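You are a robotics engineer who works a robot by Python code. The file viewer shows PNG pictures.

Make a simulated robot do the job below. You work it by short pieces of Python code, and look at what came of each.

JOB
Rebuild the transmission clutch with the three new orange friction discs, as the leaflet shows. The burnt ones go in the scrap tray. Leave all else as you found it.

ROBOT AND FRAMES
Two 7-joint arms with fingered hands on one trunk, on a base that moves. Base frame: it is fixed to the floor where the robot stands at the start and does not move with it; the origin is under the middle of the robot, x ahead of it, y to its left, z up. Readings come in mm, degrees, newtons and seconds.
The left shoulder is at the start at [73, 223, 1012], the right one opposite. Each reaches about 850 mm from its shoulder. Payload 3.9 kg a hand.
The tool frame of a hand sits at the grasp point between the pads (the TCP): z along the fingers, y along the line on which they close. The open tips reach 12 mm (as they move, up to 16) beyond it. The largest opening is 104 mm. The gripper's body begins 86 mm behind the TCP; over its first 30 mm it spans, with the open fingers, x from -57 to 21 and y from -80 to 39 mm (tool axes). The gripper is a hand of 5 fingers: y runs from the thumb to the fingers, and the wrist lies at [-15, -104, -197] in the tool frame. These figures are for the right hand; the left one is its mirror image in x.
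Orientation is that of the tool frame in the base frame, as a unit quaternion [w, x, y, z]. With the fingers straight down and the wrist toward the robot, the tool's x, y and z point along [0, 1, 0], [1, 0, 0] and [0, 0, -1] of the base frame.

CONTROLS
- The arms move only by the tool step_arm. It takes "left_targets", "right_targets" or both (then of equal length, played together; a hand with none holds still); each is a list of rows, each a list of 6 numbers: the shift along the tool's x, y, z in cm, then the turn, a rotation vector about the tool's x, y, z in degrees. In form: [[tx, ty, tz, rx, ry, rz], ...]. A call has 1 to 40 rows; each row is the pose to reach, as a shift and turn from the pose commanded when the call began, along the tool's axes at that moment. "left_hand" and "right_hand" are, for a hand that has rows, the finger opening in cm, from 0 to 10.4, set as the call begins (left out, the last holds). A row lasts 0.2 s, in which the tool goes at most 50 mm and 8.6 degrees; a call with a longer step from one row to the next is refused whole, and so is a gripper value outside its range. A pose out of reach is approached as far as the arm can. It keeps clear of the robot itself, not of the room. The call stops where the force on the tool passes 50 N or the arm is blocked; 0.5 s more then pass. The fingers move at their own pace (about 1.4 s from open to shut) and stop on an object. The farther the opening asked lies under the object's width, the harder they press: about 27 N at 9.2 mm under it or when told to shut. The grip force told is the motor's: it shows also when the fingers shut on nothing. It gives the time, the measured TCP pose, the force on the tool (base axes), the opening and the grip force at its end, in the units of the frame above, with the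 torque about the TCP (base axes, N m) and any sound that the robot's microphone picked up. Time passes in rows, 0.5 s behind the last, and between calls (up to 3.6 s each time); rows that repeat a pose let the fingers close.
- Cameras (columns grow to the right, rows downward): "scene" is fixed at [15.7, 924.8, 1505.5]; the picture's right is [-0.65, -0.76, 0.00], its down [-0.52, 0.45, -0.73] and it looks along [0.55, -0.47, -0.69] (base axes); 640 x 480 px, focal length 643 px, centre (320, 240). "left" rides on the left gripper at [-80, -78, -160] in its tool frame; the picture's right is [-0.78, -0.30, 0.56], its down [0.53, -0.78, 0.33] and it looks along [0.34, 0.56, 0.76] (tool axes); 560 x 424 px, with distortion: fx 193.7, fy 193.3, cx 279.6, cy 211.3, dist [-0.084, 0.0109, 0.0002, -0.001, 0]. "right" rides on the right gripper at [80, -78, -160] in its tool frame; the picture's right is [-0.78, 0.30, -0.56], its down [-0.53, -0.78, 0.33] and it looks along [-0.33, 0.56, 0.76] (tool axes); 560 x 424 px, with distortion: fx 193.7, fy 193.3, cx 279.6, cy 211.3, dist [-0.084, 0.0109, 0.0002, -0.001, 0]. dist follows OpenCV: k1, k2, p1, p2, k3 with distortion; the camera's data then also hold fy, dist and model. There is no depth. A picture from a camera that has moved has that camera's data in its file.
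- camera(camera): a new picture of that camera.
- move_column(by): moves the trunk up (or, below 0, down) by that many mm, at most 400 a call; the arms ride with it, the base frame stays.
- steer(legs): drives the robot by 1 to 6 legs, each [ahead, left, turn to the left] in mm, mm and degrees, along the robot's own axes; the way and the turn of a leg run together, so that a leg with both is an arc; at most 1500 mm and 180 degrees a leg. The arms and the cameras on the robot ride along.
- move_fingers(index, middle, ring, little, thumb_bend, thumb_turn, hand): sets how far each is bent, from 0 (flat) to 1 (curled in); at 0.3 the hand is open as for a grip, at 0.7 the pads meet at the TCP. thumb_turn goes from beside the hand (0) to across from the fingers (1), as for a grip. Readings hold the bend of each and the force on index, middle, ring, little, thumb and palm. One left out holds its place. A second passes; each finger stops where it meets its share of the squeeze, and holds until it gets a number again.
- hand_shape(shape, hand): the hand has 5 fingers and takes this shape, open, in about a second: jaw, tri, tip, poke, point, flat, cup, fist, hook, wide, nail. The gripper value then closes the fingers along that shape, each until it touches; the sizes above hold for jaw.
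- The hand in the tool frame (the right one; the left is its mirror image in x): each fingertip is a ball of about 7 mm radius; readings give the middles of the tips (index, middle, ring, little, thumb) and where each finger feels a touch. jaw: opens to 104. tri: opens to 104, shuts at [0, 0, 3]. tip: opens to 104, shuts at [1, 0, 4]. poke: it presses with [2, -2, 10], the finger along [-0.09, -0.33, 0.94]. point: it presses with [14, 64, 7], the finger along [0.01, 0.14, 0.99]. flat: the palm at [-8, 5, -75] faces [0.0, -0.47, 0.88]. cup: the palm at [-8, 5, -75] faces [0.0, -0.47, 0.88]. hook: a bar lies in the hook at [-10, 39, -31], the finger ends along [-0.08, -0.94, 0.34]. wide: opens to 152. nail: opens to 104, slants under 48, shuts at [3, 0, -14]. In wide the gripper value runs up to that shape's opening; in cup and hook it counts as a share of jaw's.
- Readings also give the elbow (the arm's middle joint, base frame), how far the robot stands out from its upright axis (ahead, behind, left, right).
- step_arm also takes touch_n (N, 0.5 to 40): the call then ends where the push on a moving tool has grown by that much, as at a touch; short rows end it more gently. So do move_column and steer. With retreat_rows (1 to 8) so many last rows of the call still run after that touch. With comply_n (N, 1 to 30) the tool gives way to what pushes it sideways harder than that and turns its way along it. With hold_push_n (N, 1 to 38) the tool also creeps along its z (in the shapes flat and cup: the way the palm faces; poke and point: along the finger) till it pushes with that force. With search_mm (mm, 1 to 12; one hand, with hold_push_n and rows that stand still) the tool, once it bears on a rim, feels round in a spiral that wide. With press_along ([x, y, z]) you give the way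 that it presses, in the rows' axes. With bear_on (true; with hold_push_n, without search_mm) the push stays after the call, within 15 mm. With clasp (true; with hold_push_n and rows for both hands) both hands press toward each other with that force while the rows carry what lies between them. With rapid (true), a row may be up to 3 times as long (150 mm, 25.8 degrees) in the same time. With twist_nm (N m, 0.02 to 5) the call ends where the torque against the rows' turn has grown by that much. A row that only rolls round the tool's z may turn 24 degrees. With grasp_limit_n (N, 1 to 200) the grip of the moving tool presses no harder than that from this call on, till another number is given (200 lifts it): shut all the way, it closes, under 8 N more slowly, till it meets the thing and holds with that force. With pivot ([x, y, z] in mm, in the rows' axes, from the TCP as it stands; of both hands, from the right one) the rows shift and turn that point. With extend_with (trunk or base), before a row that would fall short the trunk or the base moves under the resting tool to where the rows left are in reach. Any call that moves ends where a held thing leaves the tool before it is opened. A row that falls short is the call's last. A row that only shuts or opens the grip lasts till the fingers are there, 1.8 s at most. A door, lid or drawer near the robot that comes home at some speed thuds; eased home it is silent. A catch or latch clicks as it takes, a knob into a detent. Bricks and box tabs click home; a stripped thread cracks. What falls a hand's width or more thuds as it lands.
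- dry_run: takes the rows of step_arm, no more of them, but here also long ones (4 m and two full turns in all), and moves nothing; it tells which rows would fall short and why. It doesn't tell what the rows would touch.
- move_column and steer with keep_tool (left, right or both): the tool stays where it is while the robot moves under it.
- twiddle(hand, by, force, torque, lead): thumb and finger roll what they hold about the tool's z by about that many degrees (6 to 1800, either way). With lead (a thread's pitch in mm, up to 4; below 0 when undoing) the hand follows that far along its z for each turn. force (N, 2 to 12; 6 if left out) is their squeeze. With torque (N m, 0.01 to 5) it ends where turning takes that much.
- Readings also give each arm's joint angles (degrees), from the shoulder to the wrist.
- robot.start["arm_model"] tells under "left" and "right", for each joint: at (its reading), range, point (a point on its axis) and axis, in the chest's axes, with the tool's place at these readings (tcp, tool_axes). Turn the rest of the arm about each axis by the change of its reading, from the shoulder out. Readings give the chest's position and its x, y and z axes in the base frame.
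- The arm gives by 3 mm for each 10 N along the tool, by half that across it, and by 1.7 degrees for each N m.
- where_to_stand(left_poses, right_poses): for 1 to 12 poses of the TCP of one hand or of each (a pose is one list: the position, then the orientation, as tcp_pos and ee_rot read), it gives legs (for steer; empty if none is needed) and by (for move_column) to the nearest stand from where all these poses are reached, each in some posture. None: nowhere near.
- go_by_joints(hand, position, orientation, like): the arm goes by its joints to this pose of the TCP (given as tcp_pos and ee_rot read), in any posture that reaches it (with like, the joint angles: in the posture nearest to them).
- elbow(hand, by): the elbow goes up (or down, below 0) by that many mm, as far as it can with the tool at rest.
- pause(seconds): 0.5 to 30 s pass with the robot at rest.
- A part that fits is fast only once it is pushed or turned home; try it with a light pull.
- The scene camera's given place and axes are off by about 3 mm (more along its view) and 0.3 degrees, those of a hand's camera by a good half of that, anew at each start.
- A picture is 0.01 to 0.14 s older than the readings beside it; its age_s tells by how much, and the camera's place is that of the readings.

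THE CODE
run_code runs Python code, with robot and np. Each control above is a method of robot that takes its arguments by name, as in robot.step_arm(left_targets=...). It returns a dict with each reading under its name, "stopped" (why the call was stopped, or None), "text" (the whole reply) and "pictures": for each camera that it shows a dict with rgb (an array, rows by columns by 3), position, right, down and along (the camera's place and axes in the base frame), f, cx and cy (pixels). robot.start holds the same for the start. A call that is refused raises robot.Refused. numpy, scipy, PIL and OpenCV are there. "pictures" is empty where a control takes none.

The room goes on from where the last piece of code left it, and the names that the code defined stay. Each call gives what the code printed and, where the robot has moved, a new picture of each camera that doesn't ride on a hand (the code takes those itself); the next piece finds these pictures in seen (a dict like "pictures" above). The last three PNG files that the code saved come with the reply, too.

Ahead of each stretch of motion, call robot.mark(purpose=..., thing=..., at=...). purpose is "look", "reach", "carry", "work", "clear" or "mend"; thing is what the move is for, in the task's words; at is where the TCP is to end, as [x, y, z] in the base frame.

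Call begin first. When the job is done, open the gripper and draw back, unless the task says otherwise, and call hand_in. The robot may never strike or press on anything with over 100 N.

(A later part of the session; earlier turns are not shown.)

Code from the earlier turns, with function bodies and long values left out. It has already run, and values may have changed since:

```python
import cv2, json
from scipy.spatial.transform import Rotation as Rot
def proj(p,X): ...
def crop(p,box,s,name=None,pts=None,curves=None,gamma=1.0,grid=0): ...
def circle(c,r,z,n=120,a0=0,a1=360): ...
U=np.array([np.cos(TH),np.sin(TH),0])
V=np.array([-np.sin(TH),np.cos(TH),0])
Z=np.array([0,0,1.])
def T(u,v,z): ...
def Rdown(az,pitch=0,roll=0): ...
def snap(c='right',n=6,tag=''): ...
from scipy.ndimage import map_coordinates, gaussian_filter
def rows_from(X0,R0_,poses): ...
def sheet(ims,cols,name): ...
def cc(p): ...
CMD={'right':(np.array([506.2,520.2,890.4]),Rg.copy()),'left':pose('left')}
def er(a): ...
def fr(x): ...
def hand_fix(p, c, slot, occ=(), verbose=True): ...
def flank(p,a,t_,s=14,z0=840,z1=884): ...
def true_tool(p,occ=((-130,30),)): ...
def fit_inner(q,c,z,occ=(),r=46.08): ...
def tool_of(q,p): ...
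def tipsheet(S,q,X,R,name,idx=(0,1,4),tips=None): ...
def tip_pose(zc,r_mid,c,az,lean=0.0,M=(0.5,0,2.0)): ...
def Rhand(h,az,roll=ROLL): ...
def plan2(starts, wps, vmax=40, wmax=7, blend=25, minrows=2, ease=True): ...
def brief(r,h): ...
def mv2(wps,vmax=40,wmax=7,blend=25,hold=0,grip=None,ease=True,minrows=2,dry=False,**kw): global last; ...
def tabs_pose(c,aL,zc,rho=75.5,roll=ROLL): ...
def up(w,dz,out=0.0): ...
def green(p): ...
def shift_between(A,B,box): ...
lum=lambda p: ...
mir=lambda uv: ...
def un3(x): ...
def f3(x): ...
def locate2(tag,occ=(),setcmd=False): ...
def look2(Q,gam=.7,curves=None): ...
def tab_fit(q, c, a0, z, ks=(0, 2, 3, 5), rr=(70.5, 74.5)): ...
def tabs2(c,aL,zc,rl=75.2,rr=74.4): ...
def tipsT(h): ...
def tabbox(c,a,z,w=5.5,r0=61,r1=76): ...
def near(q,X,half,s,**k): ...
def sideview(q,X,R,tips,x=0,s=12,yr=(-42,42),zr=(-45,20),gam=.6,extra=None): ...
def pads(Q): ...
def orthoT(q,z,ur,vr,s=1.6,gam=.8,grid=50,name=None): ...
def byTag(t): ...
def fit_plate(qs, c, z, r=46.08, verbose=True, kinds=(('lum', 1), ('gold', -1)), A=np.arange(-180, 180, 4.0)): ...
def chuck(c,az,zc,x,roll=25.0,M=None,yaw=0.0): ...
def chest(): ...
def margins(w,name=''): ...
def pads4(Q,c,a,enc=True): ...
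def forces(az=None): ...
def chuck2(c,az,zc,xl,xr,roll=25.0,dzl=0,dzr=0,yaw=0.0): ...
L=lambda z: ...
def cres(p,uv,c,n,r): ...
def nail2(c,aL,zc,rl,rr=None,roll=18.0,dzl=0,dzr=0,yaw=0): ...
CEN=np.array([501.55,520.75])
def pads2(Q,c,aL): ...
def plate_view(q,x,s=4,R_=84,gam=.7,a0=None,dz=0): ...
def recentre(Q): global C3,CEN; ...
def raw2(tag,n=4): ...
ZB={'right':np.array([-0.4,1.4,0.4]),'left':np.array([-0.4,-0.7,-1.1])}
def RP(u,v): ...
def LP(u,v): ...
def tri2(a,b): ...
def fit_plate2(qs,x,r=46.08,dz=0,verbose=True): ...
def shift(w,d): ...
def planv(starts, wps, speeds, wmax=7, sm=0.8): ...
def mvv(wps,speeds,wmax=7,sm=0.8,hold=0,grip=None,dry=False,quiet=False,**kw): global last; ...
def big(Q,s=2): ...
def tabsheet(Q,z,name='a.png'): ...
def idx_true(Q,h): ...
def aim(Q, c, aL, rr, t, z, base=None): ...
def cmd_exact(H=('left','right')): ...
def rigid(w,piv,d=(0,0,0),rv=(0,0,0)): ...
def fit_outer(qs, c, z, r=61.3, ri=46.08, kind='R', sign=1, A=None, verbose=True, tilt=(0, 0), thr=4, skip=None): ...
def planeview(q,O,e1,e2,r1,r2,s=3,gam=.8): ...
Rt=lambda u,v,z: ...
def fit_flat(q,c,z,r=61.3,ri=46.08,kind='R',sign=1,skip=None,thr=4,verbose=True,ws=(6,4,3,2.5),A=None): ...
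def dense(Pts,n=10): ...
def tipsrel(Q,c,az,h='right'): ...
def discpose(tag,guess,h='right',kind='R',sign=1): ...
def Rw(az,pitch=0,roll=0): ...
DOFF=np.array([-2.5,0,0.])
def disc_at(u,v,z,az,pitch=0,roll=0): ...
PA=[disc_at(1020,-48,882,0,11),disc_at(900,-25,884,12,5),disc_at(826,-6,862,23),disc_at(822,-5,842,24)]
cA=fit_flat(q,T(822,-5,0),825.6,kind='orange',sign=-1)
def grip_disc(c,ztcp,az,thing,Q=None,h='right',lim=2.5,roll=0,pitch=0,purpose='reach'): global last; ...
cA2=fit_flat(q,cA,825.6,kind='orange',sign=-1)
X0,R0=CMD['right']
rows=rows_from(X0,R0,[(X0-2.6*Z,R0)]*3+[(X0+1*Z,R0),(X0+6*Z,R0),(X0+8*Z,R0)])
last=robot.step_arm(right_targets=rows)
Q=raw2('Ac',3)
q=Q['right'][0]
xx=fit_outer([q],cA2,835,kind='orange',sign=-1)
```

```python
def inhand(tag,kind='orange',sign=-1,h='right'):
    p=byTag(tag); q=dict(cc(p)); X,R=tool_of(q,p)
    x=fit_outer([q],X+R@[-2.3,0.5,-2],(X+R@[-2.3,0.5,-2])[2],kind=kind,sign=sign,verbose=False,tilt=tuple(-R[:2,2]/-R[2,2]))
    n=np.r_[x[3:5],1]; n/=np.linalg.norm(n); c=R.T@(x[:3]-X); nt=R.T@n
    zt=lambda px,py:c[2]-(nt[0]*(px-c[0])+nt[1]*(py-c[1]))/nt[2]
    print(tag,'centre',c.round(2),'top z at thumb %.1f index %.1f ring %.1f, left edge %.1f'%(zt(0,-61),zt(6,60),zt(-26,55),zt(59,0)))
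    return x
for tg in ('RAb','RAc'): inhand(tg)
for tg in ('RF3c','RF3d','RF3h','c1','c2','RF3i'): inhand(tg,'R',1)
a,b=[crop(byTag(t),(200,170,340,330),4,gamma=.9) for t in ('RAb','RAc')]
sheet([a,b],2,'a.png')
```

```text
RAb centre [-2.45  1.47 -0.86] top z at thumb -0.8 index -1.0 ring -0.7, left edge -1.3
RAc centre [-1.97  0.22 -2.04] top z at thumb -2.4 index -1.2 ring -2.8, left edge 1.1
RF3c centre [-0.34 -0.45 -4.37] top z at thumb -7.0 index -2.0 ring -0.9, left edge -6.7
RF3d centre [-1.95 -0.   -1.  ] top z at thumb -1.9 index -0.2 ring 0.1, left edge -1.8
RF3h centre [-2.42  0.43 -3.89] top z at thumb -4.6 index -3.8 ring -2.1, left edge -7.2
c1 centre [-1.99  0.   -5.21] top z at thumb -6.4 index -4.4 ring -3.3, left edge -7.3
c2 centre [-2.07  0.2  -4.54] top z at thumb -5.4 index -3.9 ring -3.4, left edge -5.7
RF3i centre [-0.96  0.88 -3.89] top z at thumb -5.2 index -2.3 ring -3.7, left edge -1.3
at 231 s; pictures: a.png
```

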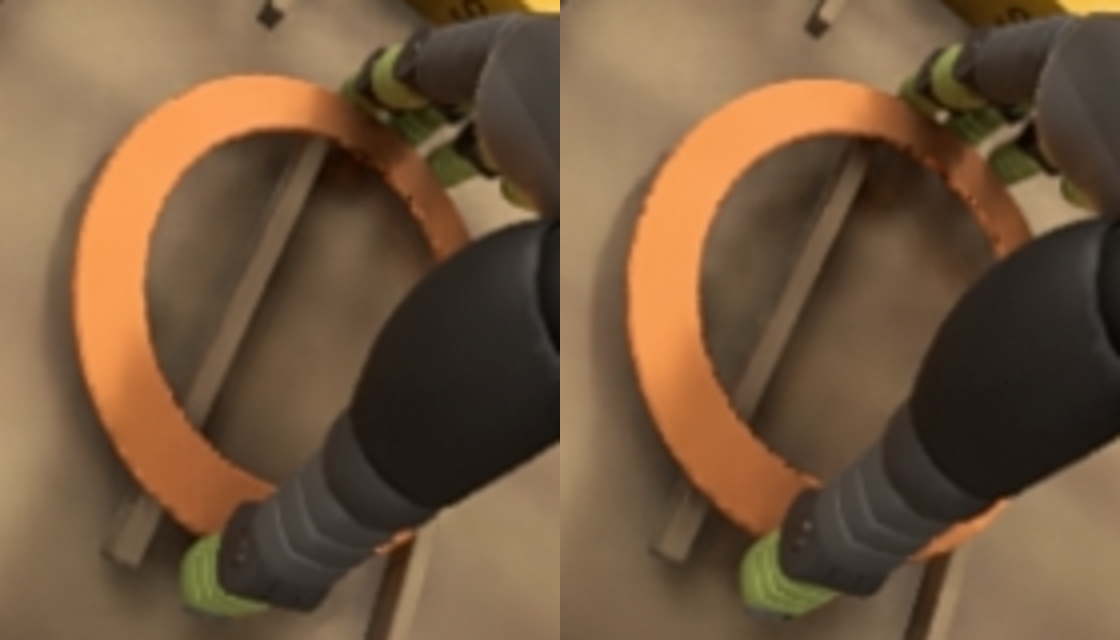

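```python
from scipy.optimize import minimize
def tabfit(q,c,a0,z,ks=range(6),r0=64,verbose=True,rng=4,ring=False,hw=5.5,rend=76.0):
    # centre and angle of a tabbed plate from the tabs' outlines (top face)
    im=np.asarray(q['rgb']).astype(np.float32); im=cv2.GaussianBlur(im,(0,0),0.6)
    f=np.dstack([np.sqrt(im.mean(2)+5)*3,(im[...,0]-im[...,2])/(im.sum(2)+30)*150]).astype(np.float32)
    Pn=[];Nn=[]
    for k in ks:
        e=er(60*k)[:2]; t=np.array([-e[1],e[0]])
        for rr in np.linspace(r0+1,74.5,6):
            for sg in(-1,1): Pn.append(rr*e+sg*hw*t); Nn.append(sg*t)
        for tt in np.linspace(-4,4,7): Pn.append(rend*e+tt*t); Nn.append(e)
    Pn=np.array(Pn); Nn=np.array(Nn)
    def score(x,d=0.7):
        a=np.radians(x[2]); M=np.array([[np.cos(a),-np.sin(a)],[np.sin(a),np.cos(a)]]); P=x[:2]+Pn@M.T; N=Nn@M.T
        uv=proj(q,np.c_[np.r_[P+d*N,P-d*N],np.full(2*len(P),z)])
        v=np.stack([map_coordinates(f[...,k],uv[:,::-1].T,order=1) for k in range(2)],1); g=np.linalg.norm(v[:len(P)]-v[len(P):],axis=1)
        return -np.sqrt(g+1).mean()
    c=np.array(c[:2],float)
    cand=[np.r_[c+[dx,dy],a0+da] for dx in np.arange(-rng,rng+.1,1.) for dy in np.arange(-rng,rng+.1,1.) for da in np.arange(-3,3.1,.75)]
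    x=min(cand,key=lambda x:score(x,1.0)); s=minimize(score,x,method='Nelder-Mead',options=dict(initial_simplex=x+np.r_[np.zeros((1,3)),0.4*np.eye(3)],xatol=.02,fatol=1e-4)); x=s.x
    if verbose: print(q.get('tag'),'tabs centre',x[:2].round(2),'uv',round(x[:2]@U[:2],1),round(x[:2]@V[:2],1),'angle',round(x[2],2),'score',round(-s.fun,2))
    return x
def qof(tag):
    p=byTag(tag); q=dict(cc(p))
    if p['cam']!='scene': q['position']=q['position']+ZB[p['cam']]
    return q
ps_=snap('scene',10,'S3top')
c0=T(809,302,0)
xs1=tabfit(qof('S3top'),c0,49,824.1,ks=(0,1,2,4,5))
xs2=tabfit(qof('RF3f'),c0,49,824.1,ks=(0,1,2,3,4))
xs3=tabfit(qof('RF3a'),c0,49,824.1)
xs4=tabfit(qof('RF3b'),c0,49,824.1,ks=(0,1,2,5))
xs5=tabfit(qof('RF3d'),c0,49,824.1,ks=(0,1,2))
sheet([plate_view(qof(t),np.r_[x_[:2],824.1,0,0],s=3.5,a0=x_[2]) for t,x_ in (('S3top',xs1),('RF3f',xs2))],2,'a.png')
```

```text
S3top tabs centre [648.38 570.21] uv 809.7 300.0 angle 49.39 score 2.62
RF3f tabs centre [646.59 571.79] uv 808.6 302.1 angle 49.49 score 3.26
RF3a tabs centre [649.61 570.88] uv 811.1 300.2 angle 49.57 score 2.71
RF3b tabs centre [647.99 572.13] uv 810.0 301.9 angle 49.5 score 2.91
RF3d tabs centre [648.53 571.98] uv 810.4 301.6 angle 50.08 score 3.08
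at 231 s; pictures: a.png
```

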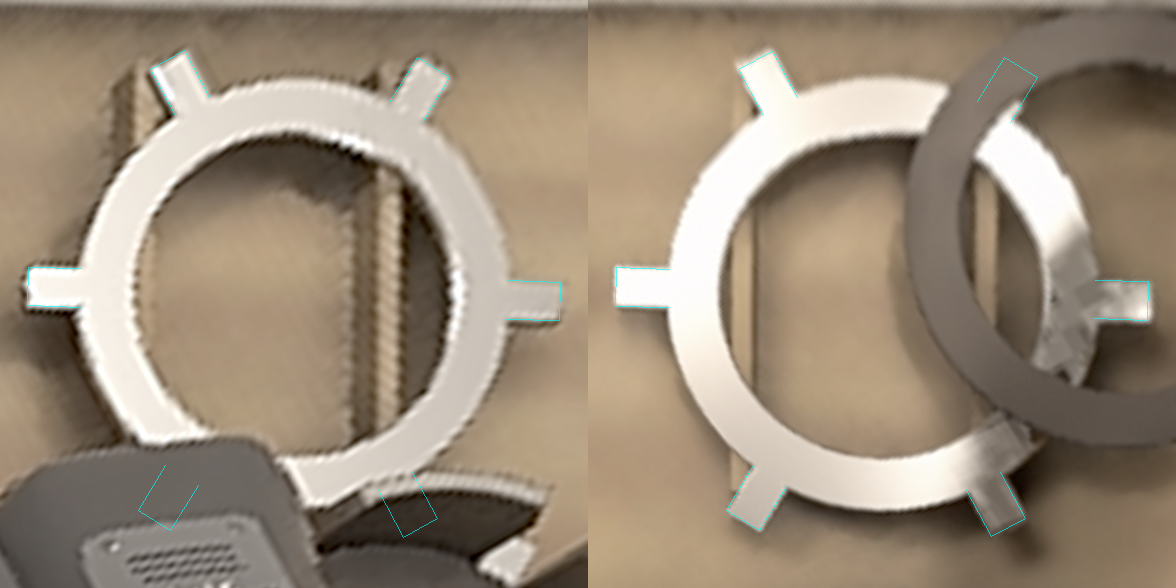

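```python
DOFF=np.array([-2.0,0.3,-3.0])
PB=[disc_at(814,20,843,24,0,1),disc_at(809.6,280,843,28,0,2),disc_at(809.6,301.3,834.5,28,0,2)]
robot.mark(purpose='carry',thing='new orange friction disc',at=PB[-1]['right'][0].round(0).tolist())
r=mvv(PB,[20,34,14],sm=1.2)
Q=raw2('Ad',3); q=Q['right'][0]
inhand('RAd')
xd=fit_flat(q,T(809.6,301.3,0),834.5,kind='orange',sign=-1)
xo=fit_outer([q],xd,834.5,kind='orange',sign=-1)
xt=tabfit(q,T(809.6,301.3,0),49.5,824.1,ks=(0,1,2),r0=66)
sheet([plate_view(q,np.r_[xt[:2],824.1,0,0],s=3.5,a0=xt[2]),crop(q,(190,160,358,328),3.5)],2,'a.png')
```

```text
rows 14 stopped: None clock 235.1 heard None []
  right tcp [647.0, 574.0, 833.0] F [-0.5, 0.0, -0.6] M [0.02, -0.02, -0.04] w 111.1 gf 2.7 ff [2.8, 1.7, 0.3, 0.1, 4.4, 0.0]
      idx [6.3, 64.9, -0.8] thumb [0.1, -65.7, -1.7] touch [[6.2, 60.3, -1.5], [-8.5, 60.9, 1.2], [-25.5, 54.4, -0.7], None, [0.3, -61.4, 0.0]] q [95.0, 28.0, -77.0, 94.0, -130.0, 82.0, -113.0]
      err [0.4 0.8 1.4] [ 0.  -0.1 -0.2]
RAd centre [-1.81  0.39 -2.13] top z at thumb -2.4 index -1.5 ring -2.8, left edge 0.2
RAd flat ring [647.53 574.05] uv 810.2 303.9 mad 0.27 31 40
ring [647.66 573.91 834.15] uv 810.3 303.7 slope deg (far, left) [ 0.5 -0.1] mad 0.14 [(30, 40)]
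RAd tabs centre [647.29 572.11] uv 809.3 302.1 angle 49.51 score 3.21
at 235 s; pictures: scene, a.png
```

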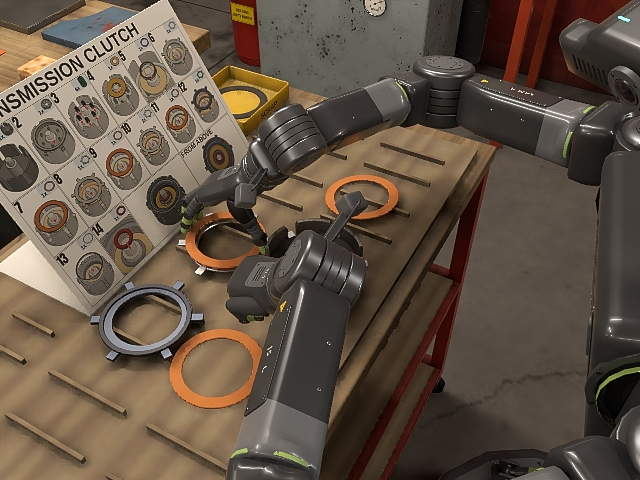

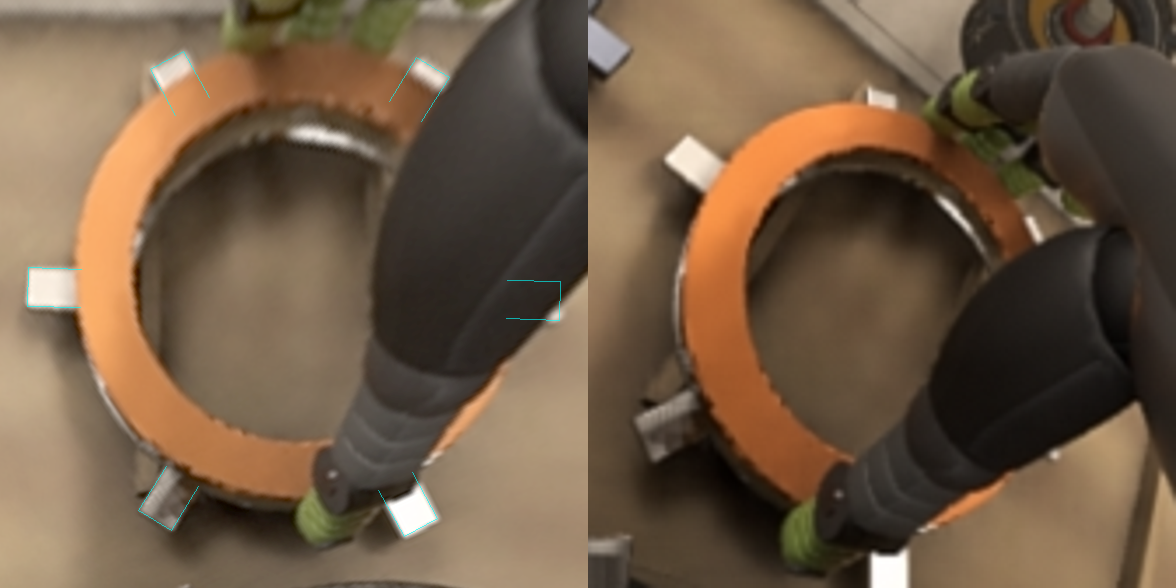

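```python
X0,R0=CMD['right']; dxy=-0.7*U-2.1*V
robot.mark(purpose='carry',thing='new orange friction disc',at=(X0+dxy-7.5*Z).round(0).tolist())
r=mvv([{'right':(X0+dxy-2*Z,R0)},{'right':(X0+dxy-7.8*Z,R0)}],[3,3.5],sm=0.5)
Q=raw2('Ae',3); q=Q['right'][0]
xd=fit_flat(q,T(809.6,301.3,0),828.1,kind='orange',sign=-1)
xo=fit_outer([q],xd,828.1,kind='orange',sign=-1)
xt=tabfit(q,T(809.6,301.3,0),49.5,824.1,ks=(0,1,2),r0=66)
sheet([plate_view(q,np.r_[xt[:2],824.1,0,0],s=3.5,a0=xt[2]),crop(q,(190,160,358,328),3.5)],2,'a.png')
```

```text
rows 4 stopped: None clock 236.1 heard None []
  right tcp [647.4, 571.4, 826.1] F [-0.3, -0.5, 3.2] M [-0.11, 0.15, 0.0] w 111.1 gf 2.1 ff [2.7, 1.8, 0.3, 0.1, 5.7, 0.0]
      idx [6.3, 64.9, -0.8] thumb [0.3, -66.3, -1.1] touch [[6.8, 60.3, -1.0], [-9.1, 60.3, 0.3], None, None, [1.0, -61.7, -1.5]] q [95.0, 29.0, -78.0, 94.0, -130.0, 82.0, -113.0]
      err [0.7 0.5 2.3] [ 0.  -0.1 -0.3]
RAe flat ring [647.9  570.94] uv 809.5 300.8 mad 0.17 30 40
ring [646.97 570.79 829.75] uv 808.6 301.0 slope deg (far, left) [-0.6  0.2] mad 0.11 [(31, 40)]
RAe tabs centre [646.84 572.72] uv 809.1 302.9 angle 49.7 score 3.16
at 236 s; pictures: scene, a.png
```

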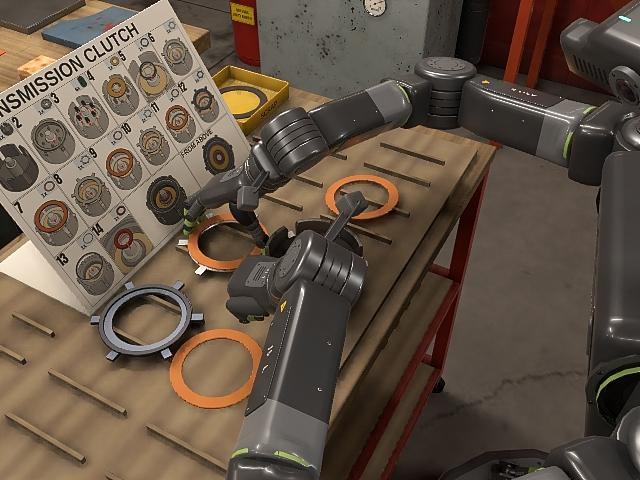

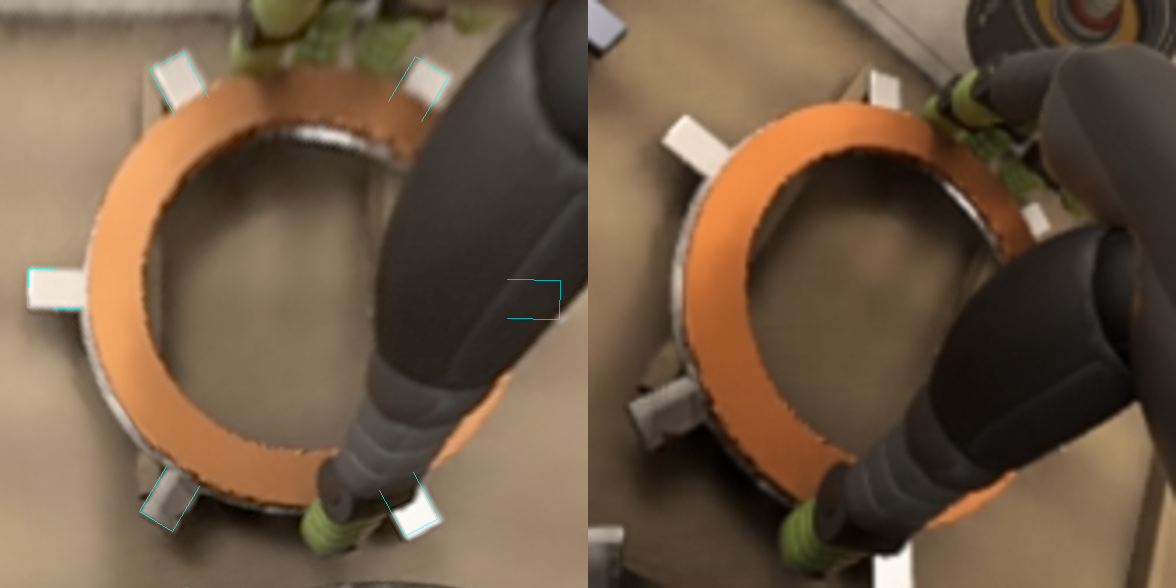

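```python
X0,R0=CMD['right']
robot.mark(purpose='carry',thing='new orange friction disc',at=(X0+2*V).round(0).tolist())
r=mvv([{'right':(X0+1.8*Z+0.5*V,R0)},{'right':(X0+1.8*Z+2.2*V,R0)},{'right':(X0+0.3*Z+2.2*V,R0)}],[2,2,2],sm=0.3)
def concent(tag,ztop,c0,a0,ks=(0,1,2),h='right',show_=True):
    global Q
    Q=raw2(tag,3); q=Q[h][0]
    xd=fit_flat(q,c0,ztop,kind='orange',sign=-1,verbose=False); xo=fit_outer([q],xd,ztop,kind='orange',sign=-1,verbose=False)
    xt=tabfit(q,c0,a0,ztop-4,ks=ks,r0=66,verbose=False)
    print('disc-plate (u,v): flat',((xd-xt[:2])@np.c_[U[:2],V[:2]]).round(1),'free',((xo[:2]-xt[:2])@np.c_[U[:2],V[:2]]).round(1),'z',xo[2].round(1),'plate uv',(xt[:2]@np.c_[U[:2],V[:2]]).round(1),'angle',xt[2].round(1))
    if show_: sheet([plate_view(q,np.r_[xt[:2],ztop-4,0,0],s=3.5,a0=xt[2]),crop(q,(190,160,358,328),3.5)],2,'a.png')
    return xd,xt
xd,xt=concent('Af',828.1,T(809.3,302.5,0),49.6)
```

```text
rows 4 stopped: None clock 237.2 heard None []
  right tcp [647.0, 572.1, 826.5] F [0.2, -0.6, 3.7] M [-0.05, 0.12, 0.0] w 111.1 gf 2.9 ff [3.0, 1.9, 0.5, 0.0, 5.6, 0.0]
      idx [6.3, 64.9, -0.8] thumb [-1.4, -66.7, -0.6] touch [[6.1, 60.6, -1.2], [-8.3, 61.9, 0.3], [-26.0, 55.6, -1.5], None, [0.6, -60.8, -1.6]] q [95.0, 29.0, -78.0, 94.0, -130.0, 82.0, -113.0]
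      err [ 1.1 -0.9  2.4] [-0.   0.1 -0.2]
disc-plate (u,v): flat [ 0.6 -0.9] free [-0.1 -0.7] z 829.5 plate uv [809.5 302.1] angle 49.7
at 237 s; pictures: scene, a.png
```

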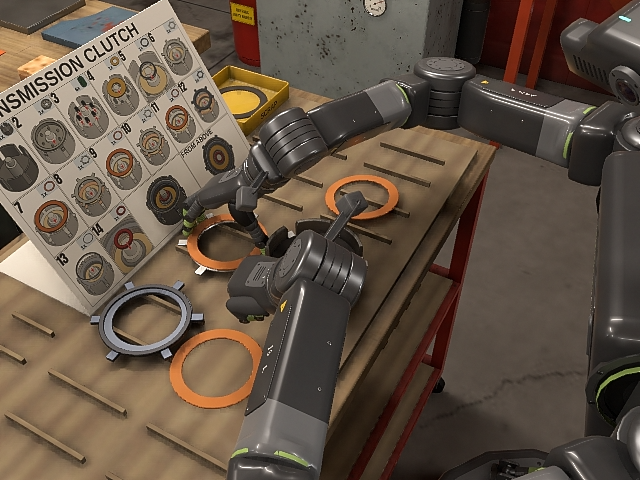

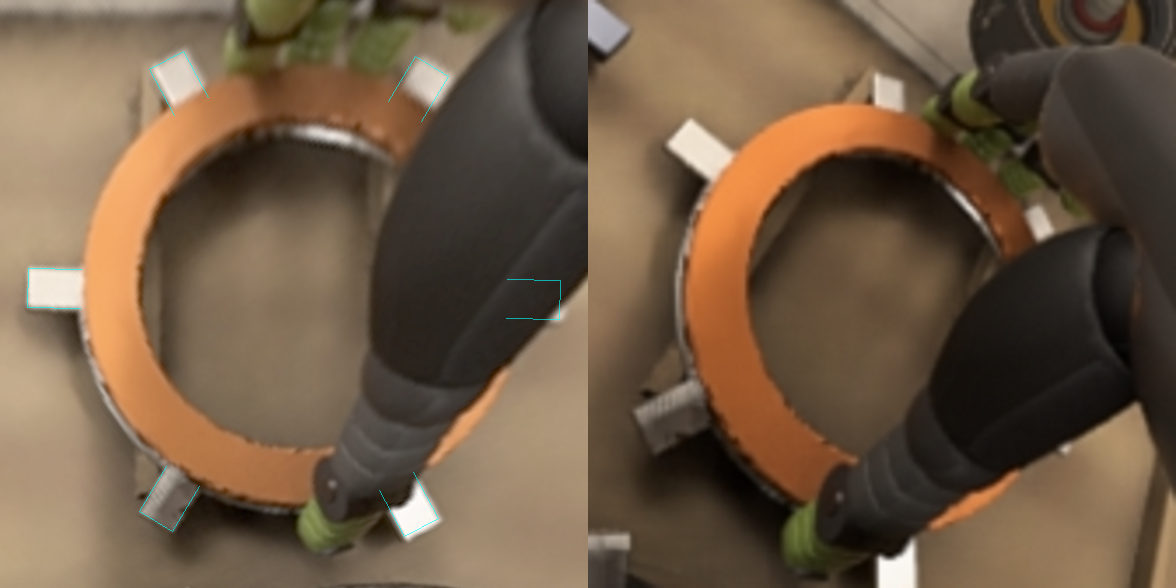

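```python
robot.mark(purpose='clear',thing='new orange friction disc',at=(CMD['right'][0]+35*Z).round(0).tolist())
last=robot.step_arm(right_targets=[[0,0,0,0,0,0]],right_hand=12.8); brief(last,'right'); print(last['stopped'],last['clock'])
xd,xt=concent('Ag',828.1,T(809.3,302.5,0),49.6)
```

```text
right tcp [647.2, 571.8, 826.7] F [0.26, -0.06, 0.42] M [0.01, 0.04, -0.01] w 128.8 gf 0.1 ff [0.1, 0.0, 0.0, 0.1, 0.1, 0.1]
      idx [7.5, 71.3, -4.7] thumb [0.2, -72.3, -4.9] touch None q [95.0, 29.0, -78.0, 94.0, -130.0, 82.0, -113.0]
None 239.6
disc-plate (u,v): flat [ 0.7 -0.9] free [ 0.9 -1. ] z 827.5 plate uv [809.6 302.1] angle 49.6
at 240 s; pictures: scene, a.png
```

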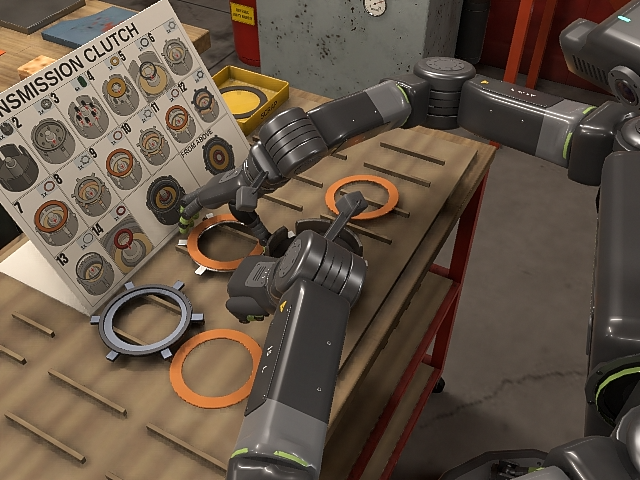

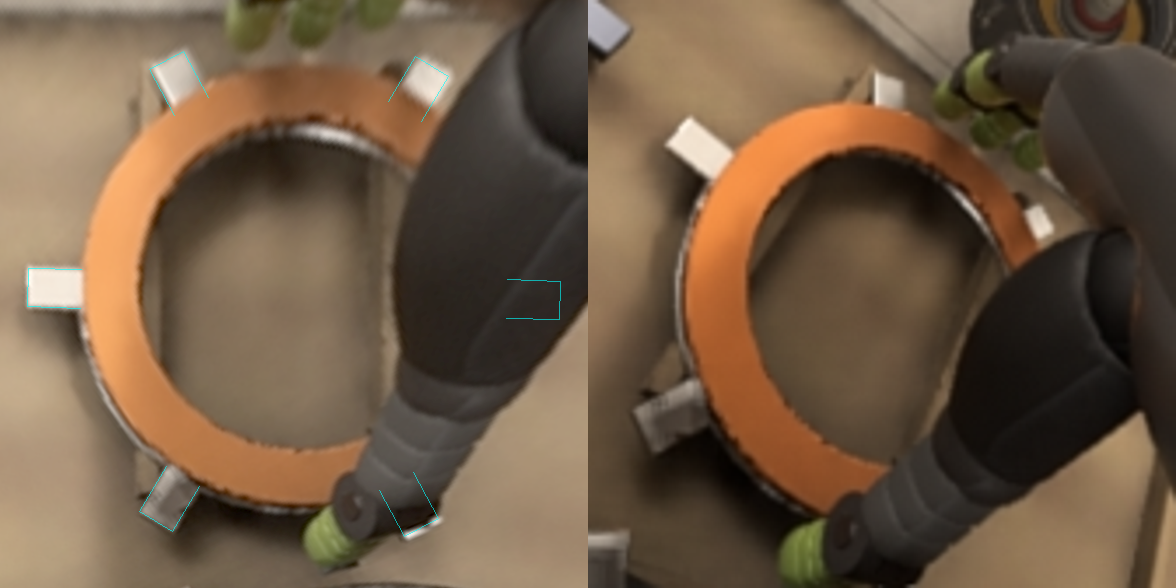

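```python
X0,R0=CMD['right']
def nailR(c,aL,z,r,roll=15): return nail2(c,aL,z,r,r,roll)
Wr=nailR(CEN,110,880,95)['right']
P1=(X0+30*Z,R0); P2=(T(790,212,866),Rhand('right',22,8))
robot.mark(purpose='reach',thing='second steel plate with the burnt disc',at=Wr[0].round(0).tolist())
r=mvv([{'right':P1},{'right':P2},{'right':Wr}],[16,36,36],sm=1.0,quiet=True)
last=robot.hand_shape(shape='nail',hand='right'); print(last['stopped'],last['clock'])
W2=nailR(CEN,110,864,89)
r=mvv([W2],[2.4],sm=0.5,grip={'right':0.0},grasp_limit_n=3)
Q=locate2('S2a'); look2(Q); pads2(Q,CEN,110)
tabsheet(Q,858.8,'c.png')
```

```text
rows 11 stopped: None clock 242.8 heard None []
      err [ 1.3  1.1 -0.7] [-0.   0.2 -0.2]
None 243.8
rows 9 stopped: None clock 246.2 heard None []
  left tcp [472.2, 606.2, 849.5] F [-0.4, 0.7, -0.4] M [-0.03, 0.02, 0.0] w 0.1 gf 3.3 ff [0.1, 0.0, 0.1, 0.0, 0.0, 0.0]
      idx [-3.7, 2.9, -13.8] thumb [-2.3, -7.4, -14.3] touch None q [103.0, 38.0, -86.0, 122.0, 60.0, -72.0, 82.0]
      err [1.  0.8 0.4] [ 0.2  0.3 -0.2]
  right tcp [532.9, 438.7, 850.6] F [0.0, 0.6, 0.1] M [0.01, 0.01, 0.02] w 33.9 gf 0.1 ff [0.0, 0.0, 0.0, 0.0, 0.1, 0.1]
      idx [3.1, 20.6, -14.0] thumb [0.9, -25.7, -15.3] touch None q [89.0, 54.0, -69.0, 136.0, -126.0, 89.0, -87.0]
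      err [ 1.2 -0.5  1.5] [-0.   0.2 -0.2]
right true [531.3 440.1 850.6] minus cmd [-0.4  0.9  1.5] shift [-1.3  1.8 -0.8]
left true [472.8 605.8 849.8] minus cmd [1.6 0.5 0.6] shift [-0.   0.5 -1.1]
left idx,thumb (r,t,z) cam [[88.2, 4.7, 864.1], [89.7, -5.6, 864.2]]  enc [[88.8, 4.1, 863.8], [90.3, -6.1, 863.9]]
right idx,thumb (r,t,z) cam [[88.2, 20.6, 864.9], [90.5, -25.7, 865.7]]  enc [[90.0, 21.6, 864.9], [92.3, -24.7, 865.7]]
at 247 s; pictures: scene, a.png, b.png, c.png
```

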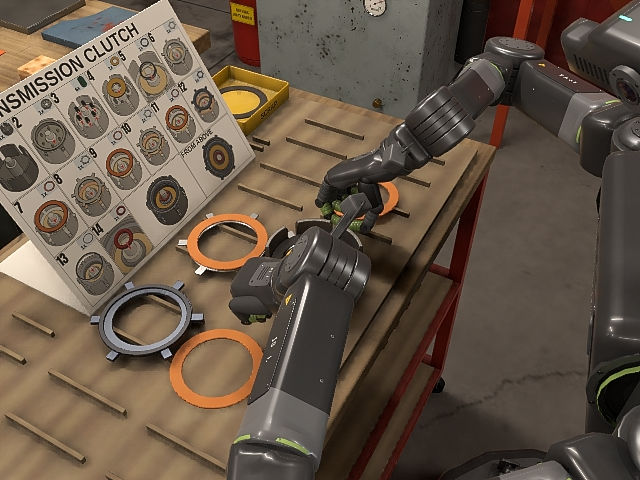

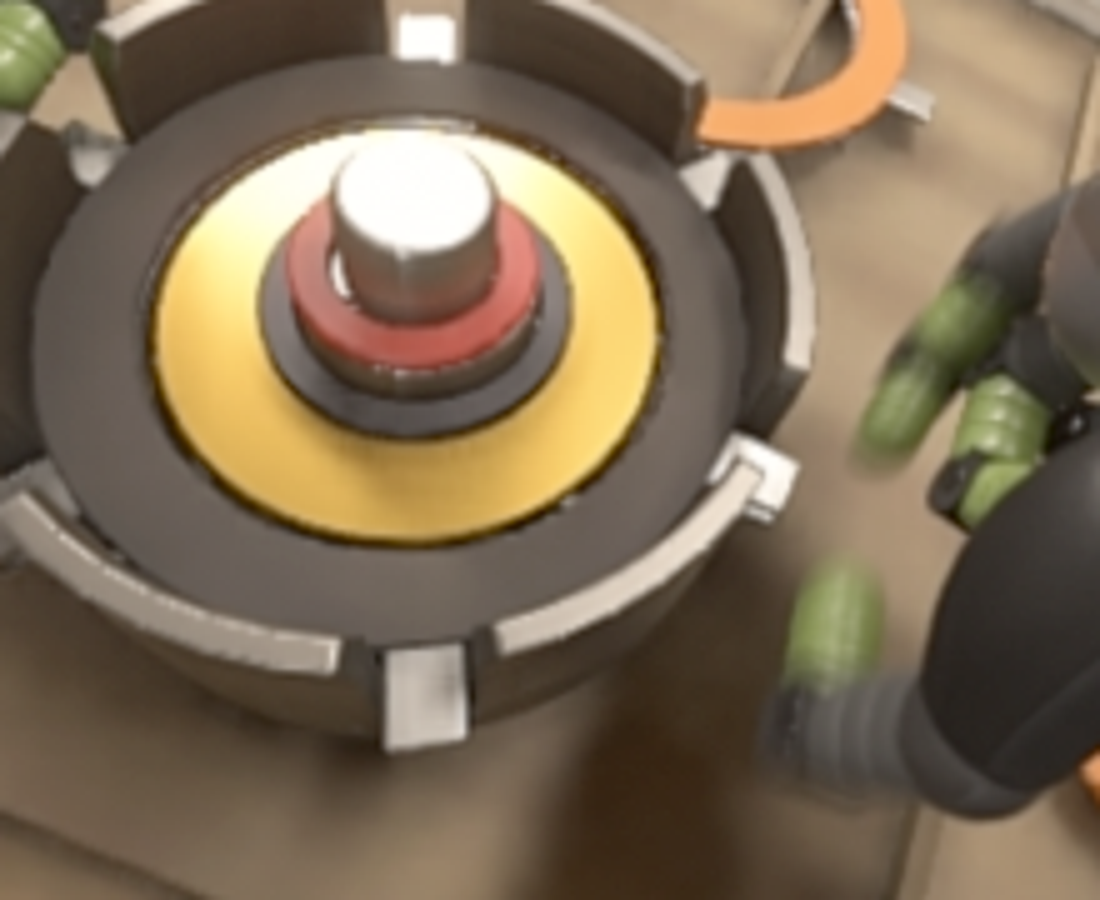

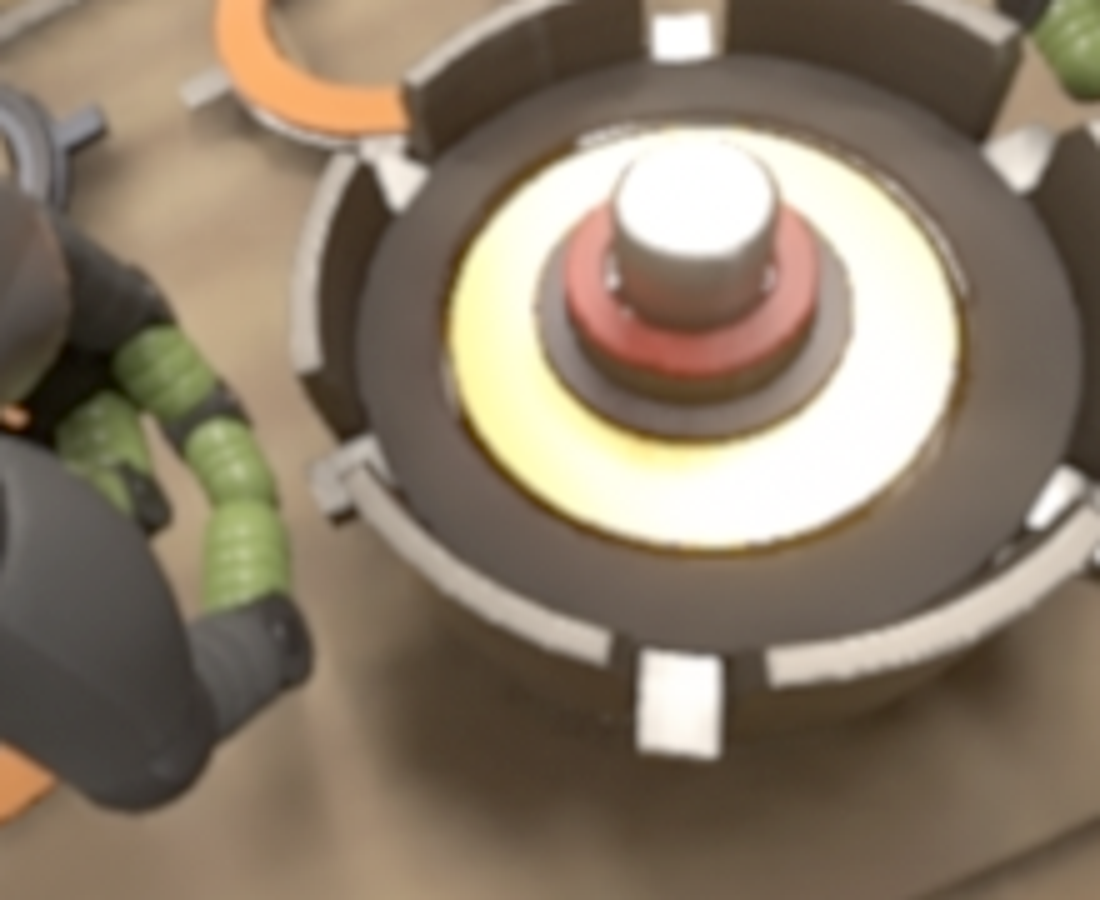

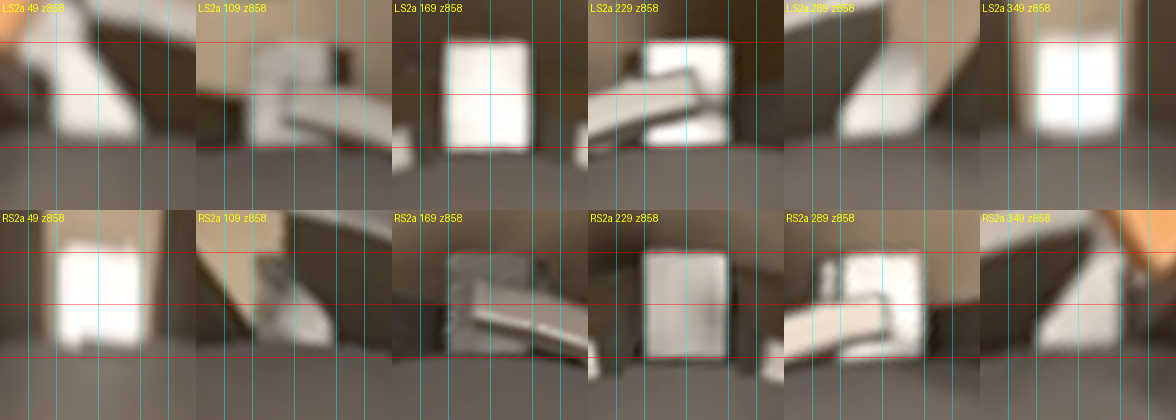

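```python
IDX={'left':np.array([-3.9,3.1,-13.9]),'right':np.array([4.0,3.0,-13.9])}
def clasp_pose(c,aL,rr,t,z,roll,off=None,pitch=0):
    # commands that put the index balls at radius rr, tangential t, height z; off = true minus commanded
    out={}; rr=rr if isinstance(rr,dict) else {'left':rr,'right':rr}; z=z if isinstance(z,dict) else {'left':z,'right':z}
    roll=roll if isinstance(roll,dict) else {'left':roll,'right':roll}
    for h,sg in (('left',1),('right',-1)):
        R=Rot.from_rotvec(-pitch*er(aL),degrees=True).as_matrix()@Rhand(h,aL-90,roll[h])
        X=np.r_[c[:2],z[h]]+sg*rr[h]*er(aL)+t*er(aL-90)-R@IDX[h]
        out[h]=(X-(off[h] if off else 0),R)
    return out
OFF={'left':np.array([1.2,0.5,0.8]),'right':np.array([-0.2,0.8,1.1])}
aS=109.6; cS=CEN.copy()
B0=clasp_pose(cS,aS,86.5,3,857.3,20,OFF); B2=clasp_pose(cS,aS,77.0,3,857.3,20,OFF)
robot.mark(purpose='reach',thing='second steel plate with the burnt disc',at=B2['right'][0].round(0).tolist())
r=mvv([B0],[2.5],wmax=2,sm=0.6,quiet=True)
print(last['right_grip_width'],last['right_fingertips'][0],last['right_fingertips'][4],last['right_finger_force'])
if last['right_grip_width']<2:
    r=mvv([B2],[2.5],sm=0.6); forces()
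Q=locate2('S2b'); look2(Q); pads2(Q,cS,aS)
```

```text
rows 5 stopped: None clock 248.6 heard None []
      err [0.3 0.2 0.5] [ 0.5  0.2 -0. ]
      err [ 0.7  0.2 -0.6] [-0.2  0.   0.1]
0.1 [4.0, 3.0, -14.2] [1.8, -8.4, -15.2] 2.8
rows 5 stopped: None clock 249.9 heard None []
  left tcp [475.4, 595.7, 844.0] F [-3.5, 7.1, 2.0] M [-0.09, -0.01, 0.03] w 0.1 gf 3.3 ff [9.2, 0.0, 0.0, 0.0, 0.0, 0.1]
      idx [-3.7, 2.9, -13.8] thumb [-1.2, -8.2, -15.3] touch [[-4.2, 1.2, -12.1], None, None, None, None] q [100.0, 40.0, -84.0, 122.0, 58.0, -67.0, 84.0]
      err [0.7 2.4 1.9] [0.5 0.1 0.2]
  right tcp [527.8, 449.0, 843.1] F [0.8, -8.2, 1.7] M [0.11, 0.02, -0.02] w 0.1 gf 2.8 ff [9.6, 0.0, 0.0, 0.1, 4.6, 0.0]
      idx [4.5, 1.7, -13.7] thumb [1.8, -8.4, -15.2] touch [[5.8, 1.2, -11.0], None, None, None, [4.2, -4.1, -11.5]] q [86.0, 55.0, -69.0, 137.0, -129.0, 84.0, -85.0]
      err [ 0.6 -0.9  1.3] [-0.2  0.  -0.2]
left out 7.9 fwd -0.8 up 2.0 (mean 7.9 -0.8 2.0) idx 9.2 th 0.0 | right out 8.0 fwd -2.1 up 1.7 (mean 8.0 -2.1 1.7) idx 9.6 th 4.6 | 
right true [527.  448.9 843.5] minus cmd [-0.1 -1.   1.8] shift [-1.4  2.9 -0.3]
left true [475.8 596.4 843.4] minus cmd [1.1 3.1 1.3] shift [-2.2  0.1 -0.9]
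left idx,thumb (r,t,z) cam [[79.6, 3.6, 857.6], [82.4, -7.5, 858.2]]  enc [[79.0, 3.0, 858.2], [81.9, -8.2, 858.8]]
right idx,thumb (r,t,z) cam [[78.2, 1.2, 857.9], [81.2, -8.9, 858.4]]  enc [[78.3, 1.9, 857.5], [81.3, -8.2, 858.0]]
at 250 s; pictures: scene, a.png, b.png
```

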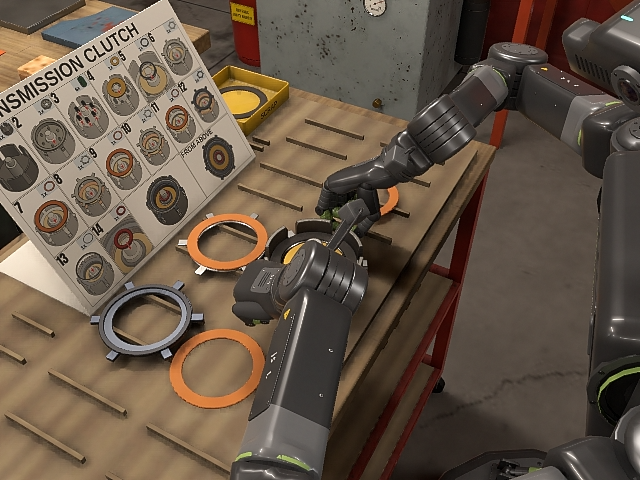

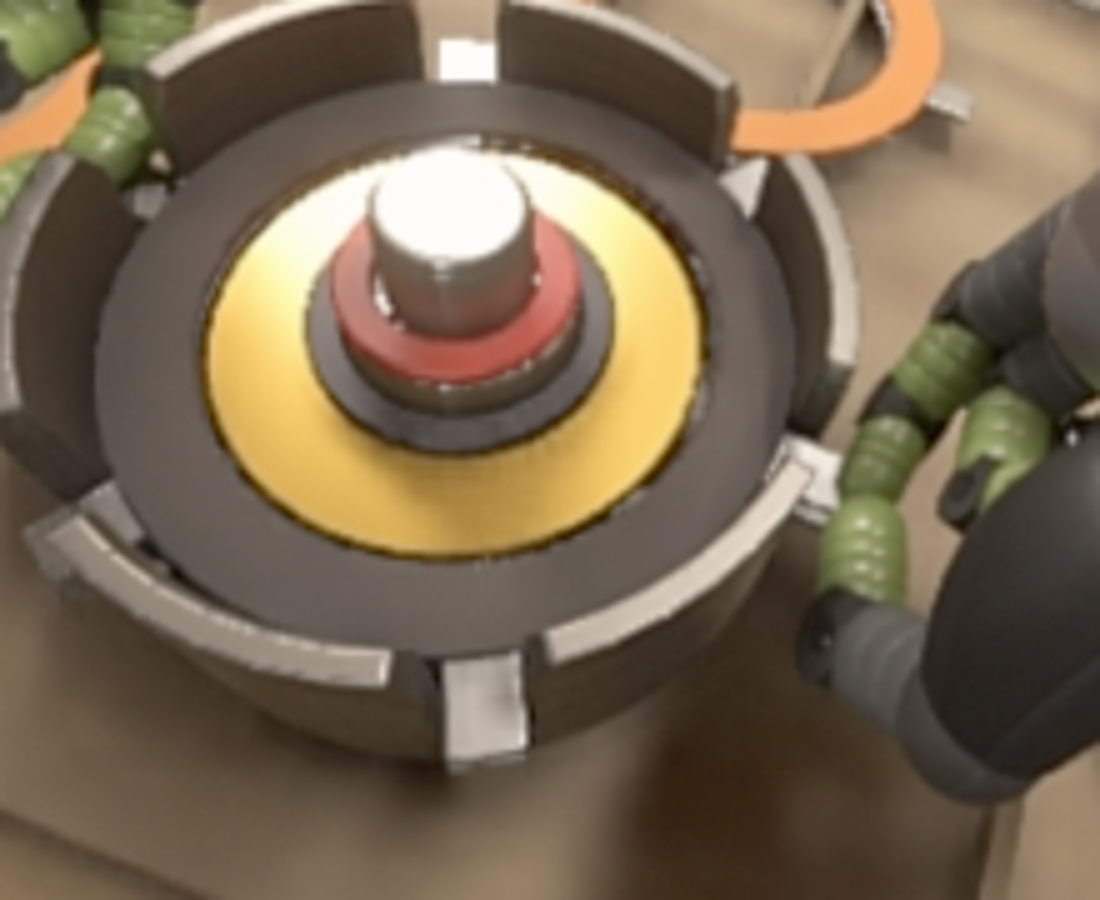

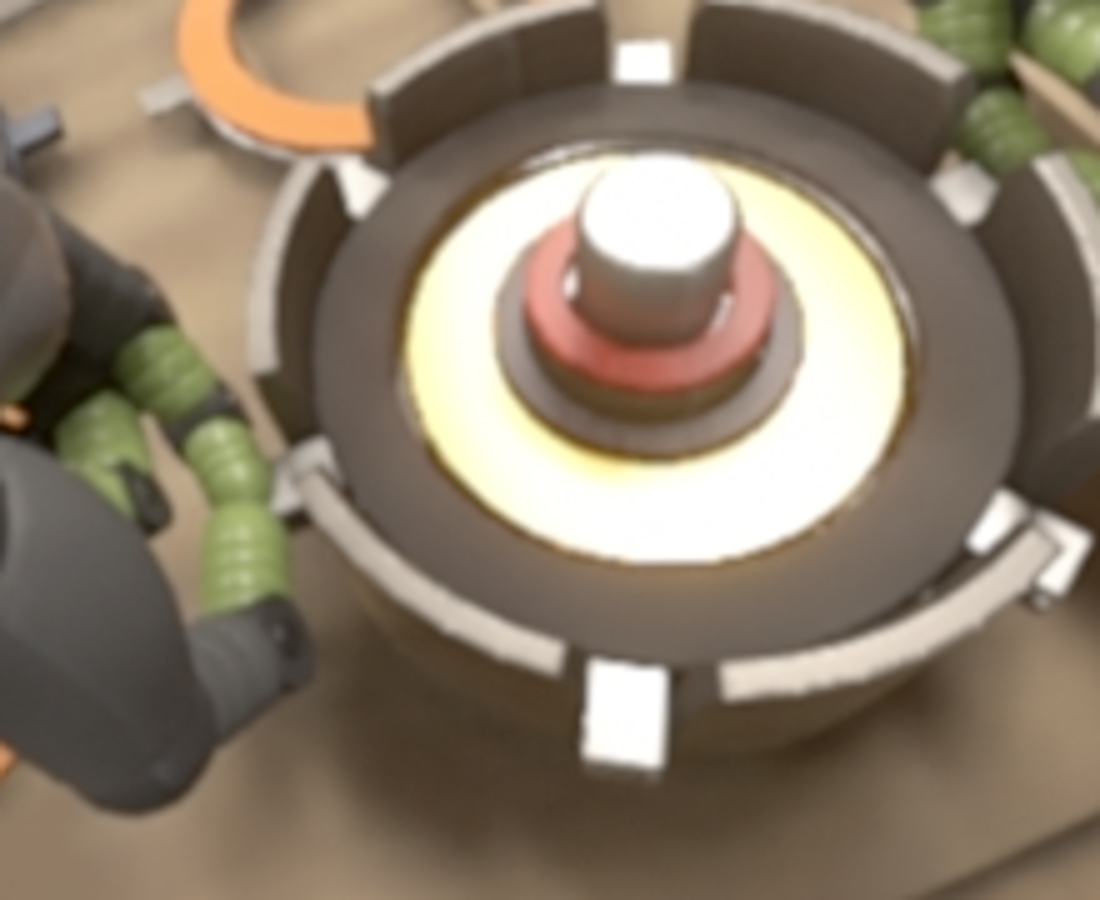

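```python
B4=up(B2,15,0.5)
robot.mark(purpose='carry',thing='second steel plate with the burnt disc',at=B4['right'][0].round(0).tolist())
r=mvv([B4],[4],sm=0.6)
forces()
Q=locate2('S2c'); look2(Q); pads2(Q,cS,aS)
x=fit_plate([Q['left'][0],Q['right'][0]],cS,873.5); pads2(Q,x,aS)
```

```text
rows 5 stopped: None clock 251.2 heard None []
  left tcp [474.9, 598.0, 856.6] F [-2.3, 5.0, -1.0] M [-0.04, -0.02, 0.0] w 0.1 gf 3.6 ff [9.3, 0.0, 0.0, 0.0, 3.7, 0.0]
      idx [-3.7, 2.9, -13.8] thumb [-2.3, -6.7, -15.0] touch [[-5.2, 0.9, -9.4], None, None, None, [-4.5, -3.1, -10.7]] q [101.0, 39.0, -83.0, 122.0, 60.0, -69.0, 83.0]
      err [ 0.4  4.3 -0.5] [0.4 0.3 0.3]
  right tcp [527.8, 447.8, 856.2] F [1.9, -5.0, -1.4] M [0.08, 0.03, 0.01] w 0.1 gf 2.7 ff [8.5, 0.1, 0.0, 0.0, 3.7, 0.1]
      idx [4.0, 2.8, -14.0] thumb [1.3, -6.9, -15.1] touch [[6.5, 0.8, -10.1], None, None, None, [5.2, -3.9, -10.0]] q [88.0, 55.0, -68.0, 137.0, -126.0, 85.0, -85.0]
      err [ 0.5 -1.6 -0.6] [-0.3  0.1  0. ]
left out 5.5 fwd -0.4 up -1.0 (mean 5.5 -0.4 -1.0) idx 9.3 th 3.7 | right out 5.3 fwd 0.1 up -1.4 (mean 5.3 0.1 -1.4) idx 8.5 th 3.7 | 
right true [527.6 448.6 856. ] minus cmd [ 0.3 -0.8 -0.8] shift [-0.2  1.2 -0.7]
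left true [475.3 596.1 855.9] minus cmd [ 0.8  2.4 -1.2] shift [-1.4 -0.4 -0.9]
left idx,thumb (r,t,z) cam [[79.5, 3.0, 870.2], [81.2, -6.6, 870.9]]  enc [[81.4, 3.3, 870.8], [83.1, -6.3, 871.5]]
right idx,thumb (r,t,z) cam [[79.2, 2.7, 870.5], [82.1, -7.0, 870.6]]  enc [[80.0, 2.7, 870.7], [82.9, -7.0, 870.9]]
plate [503.95 523.27 868.32] d(u,v) from drum [ 2.7 -0. ] slope deg (far side, left side) [-3.  -1.4] mad 0.38 [48, 62]
left idx,thumb (r,t,z) cam [[79.4, 0.4, 870.2], [81.1, -9.2, 870.9]]  enc [[81.3, 0.6, 870.8], [83.0, -9.0, 871.5]]
right idx,thumb (r,t,z) cam [[79.3, 0.0, 870.5], [82.2, -9.7, 870.6]]  enc [[80.1, -0.0, 870.7], [83.0, -9.7, 870.9]]
at 251 s; pictures: scene, a.png, b.png
```

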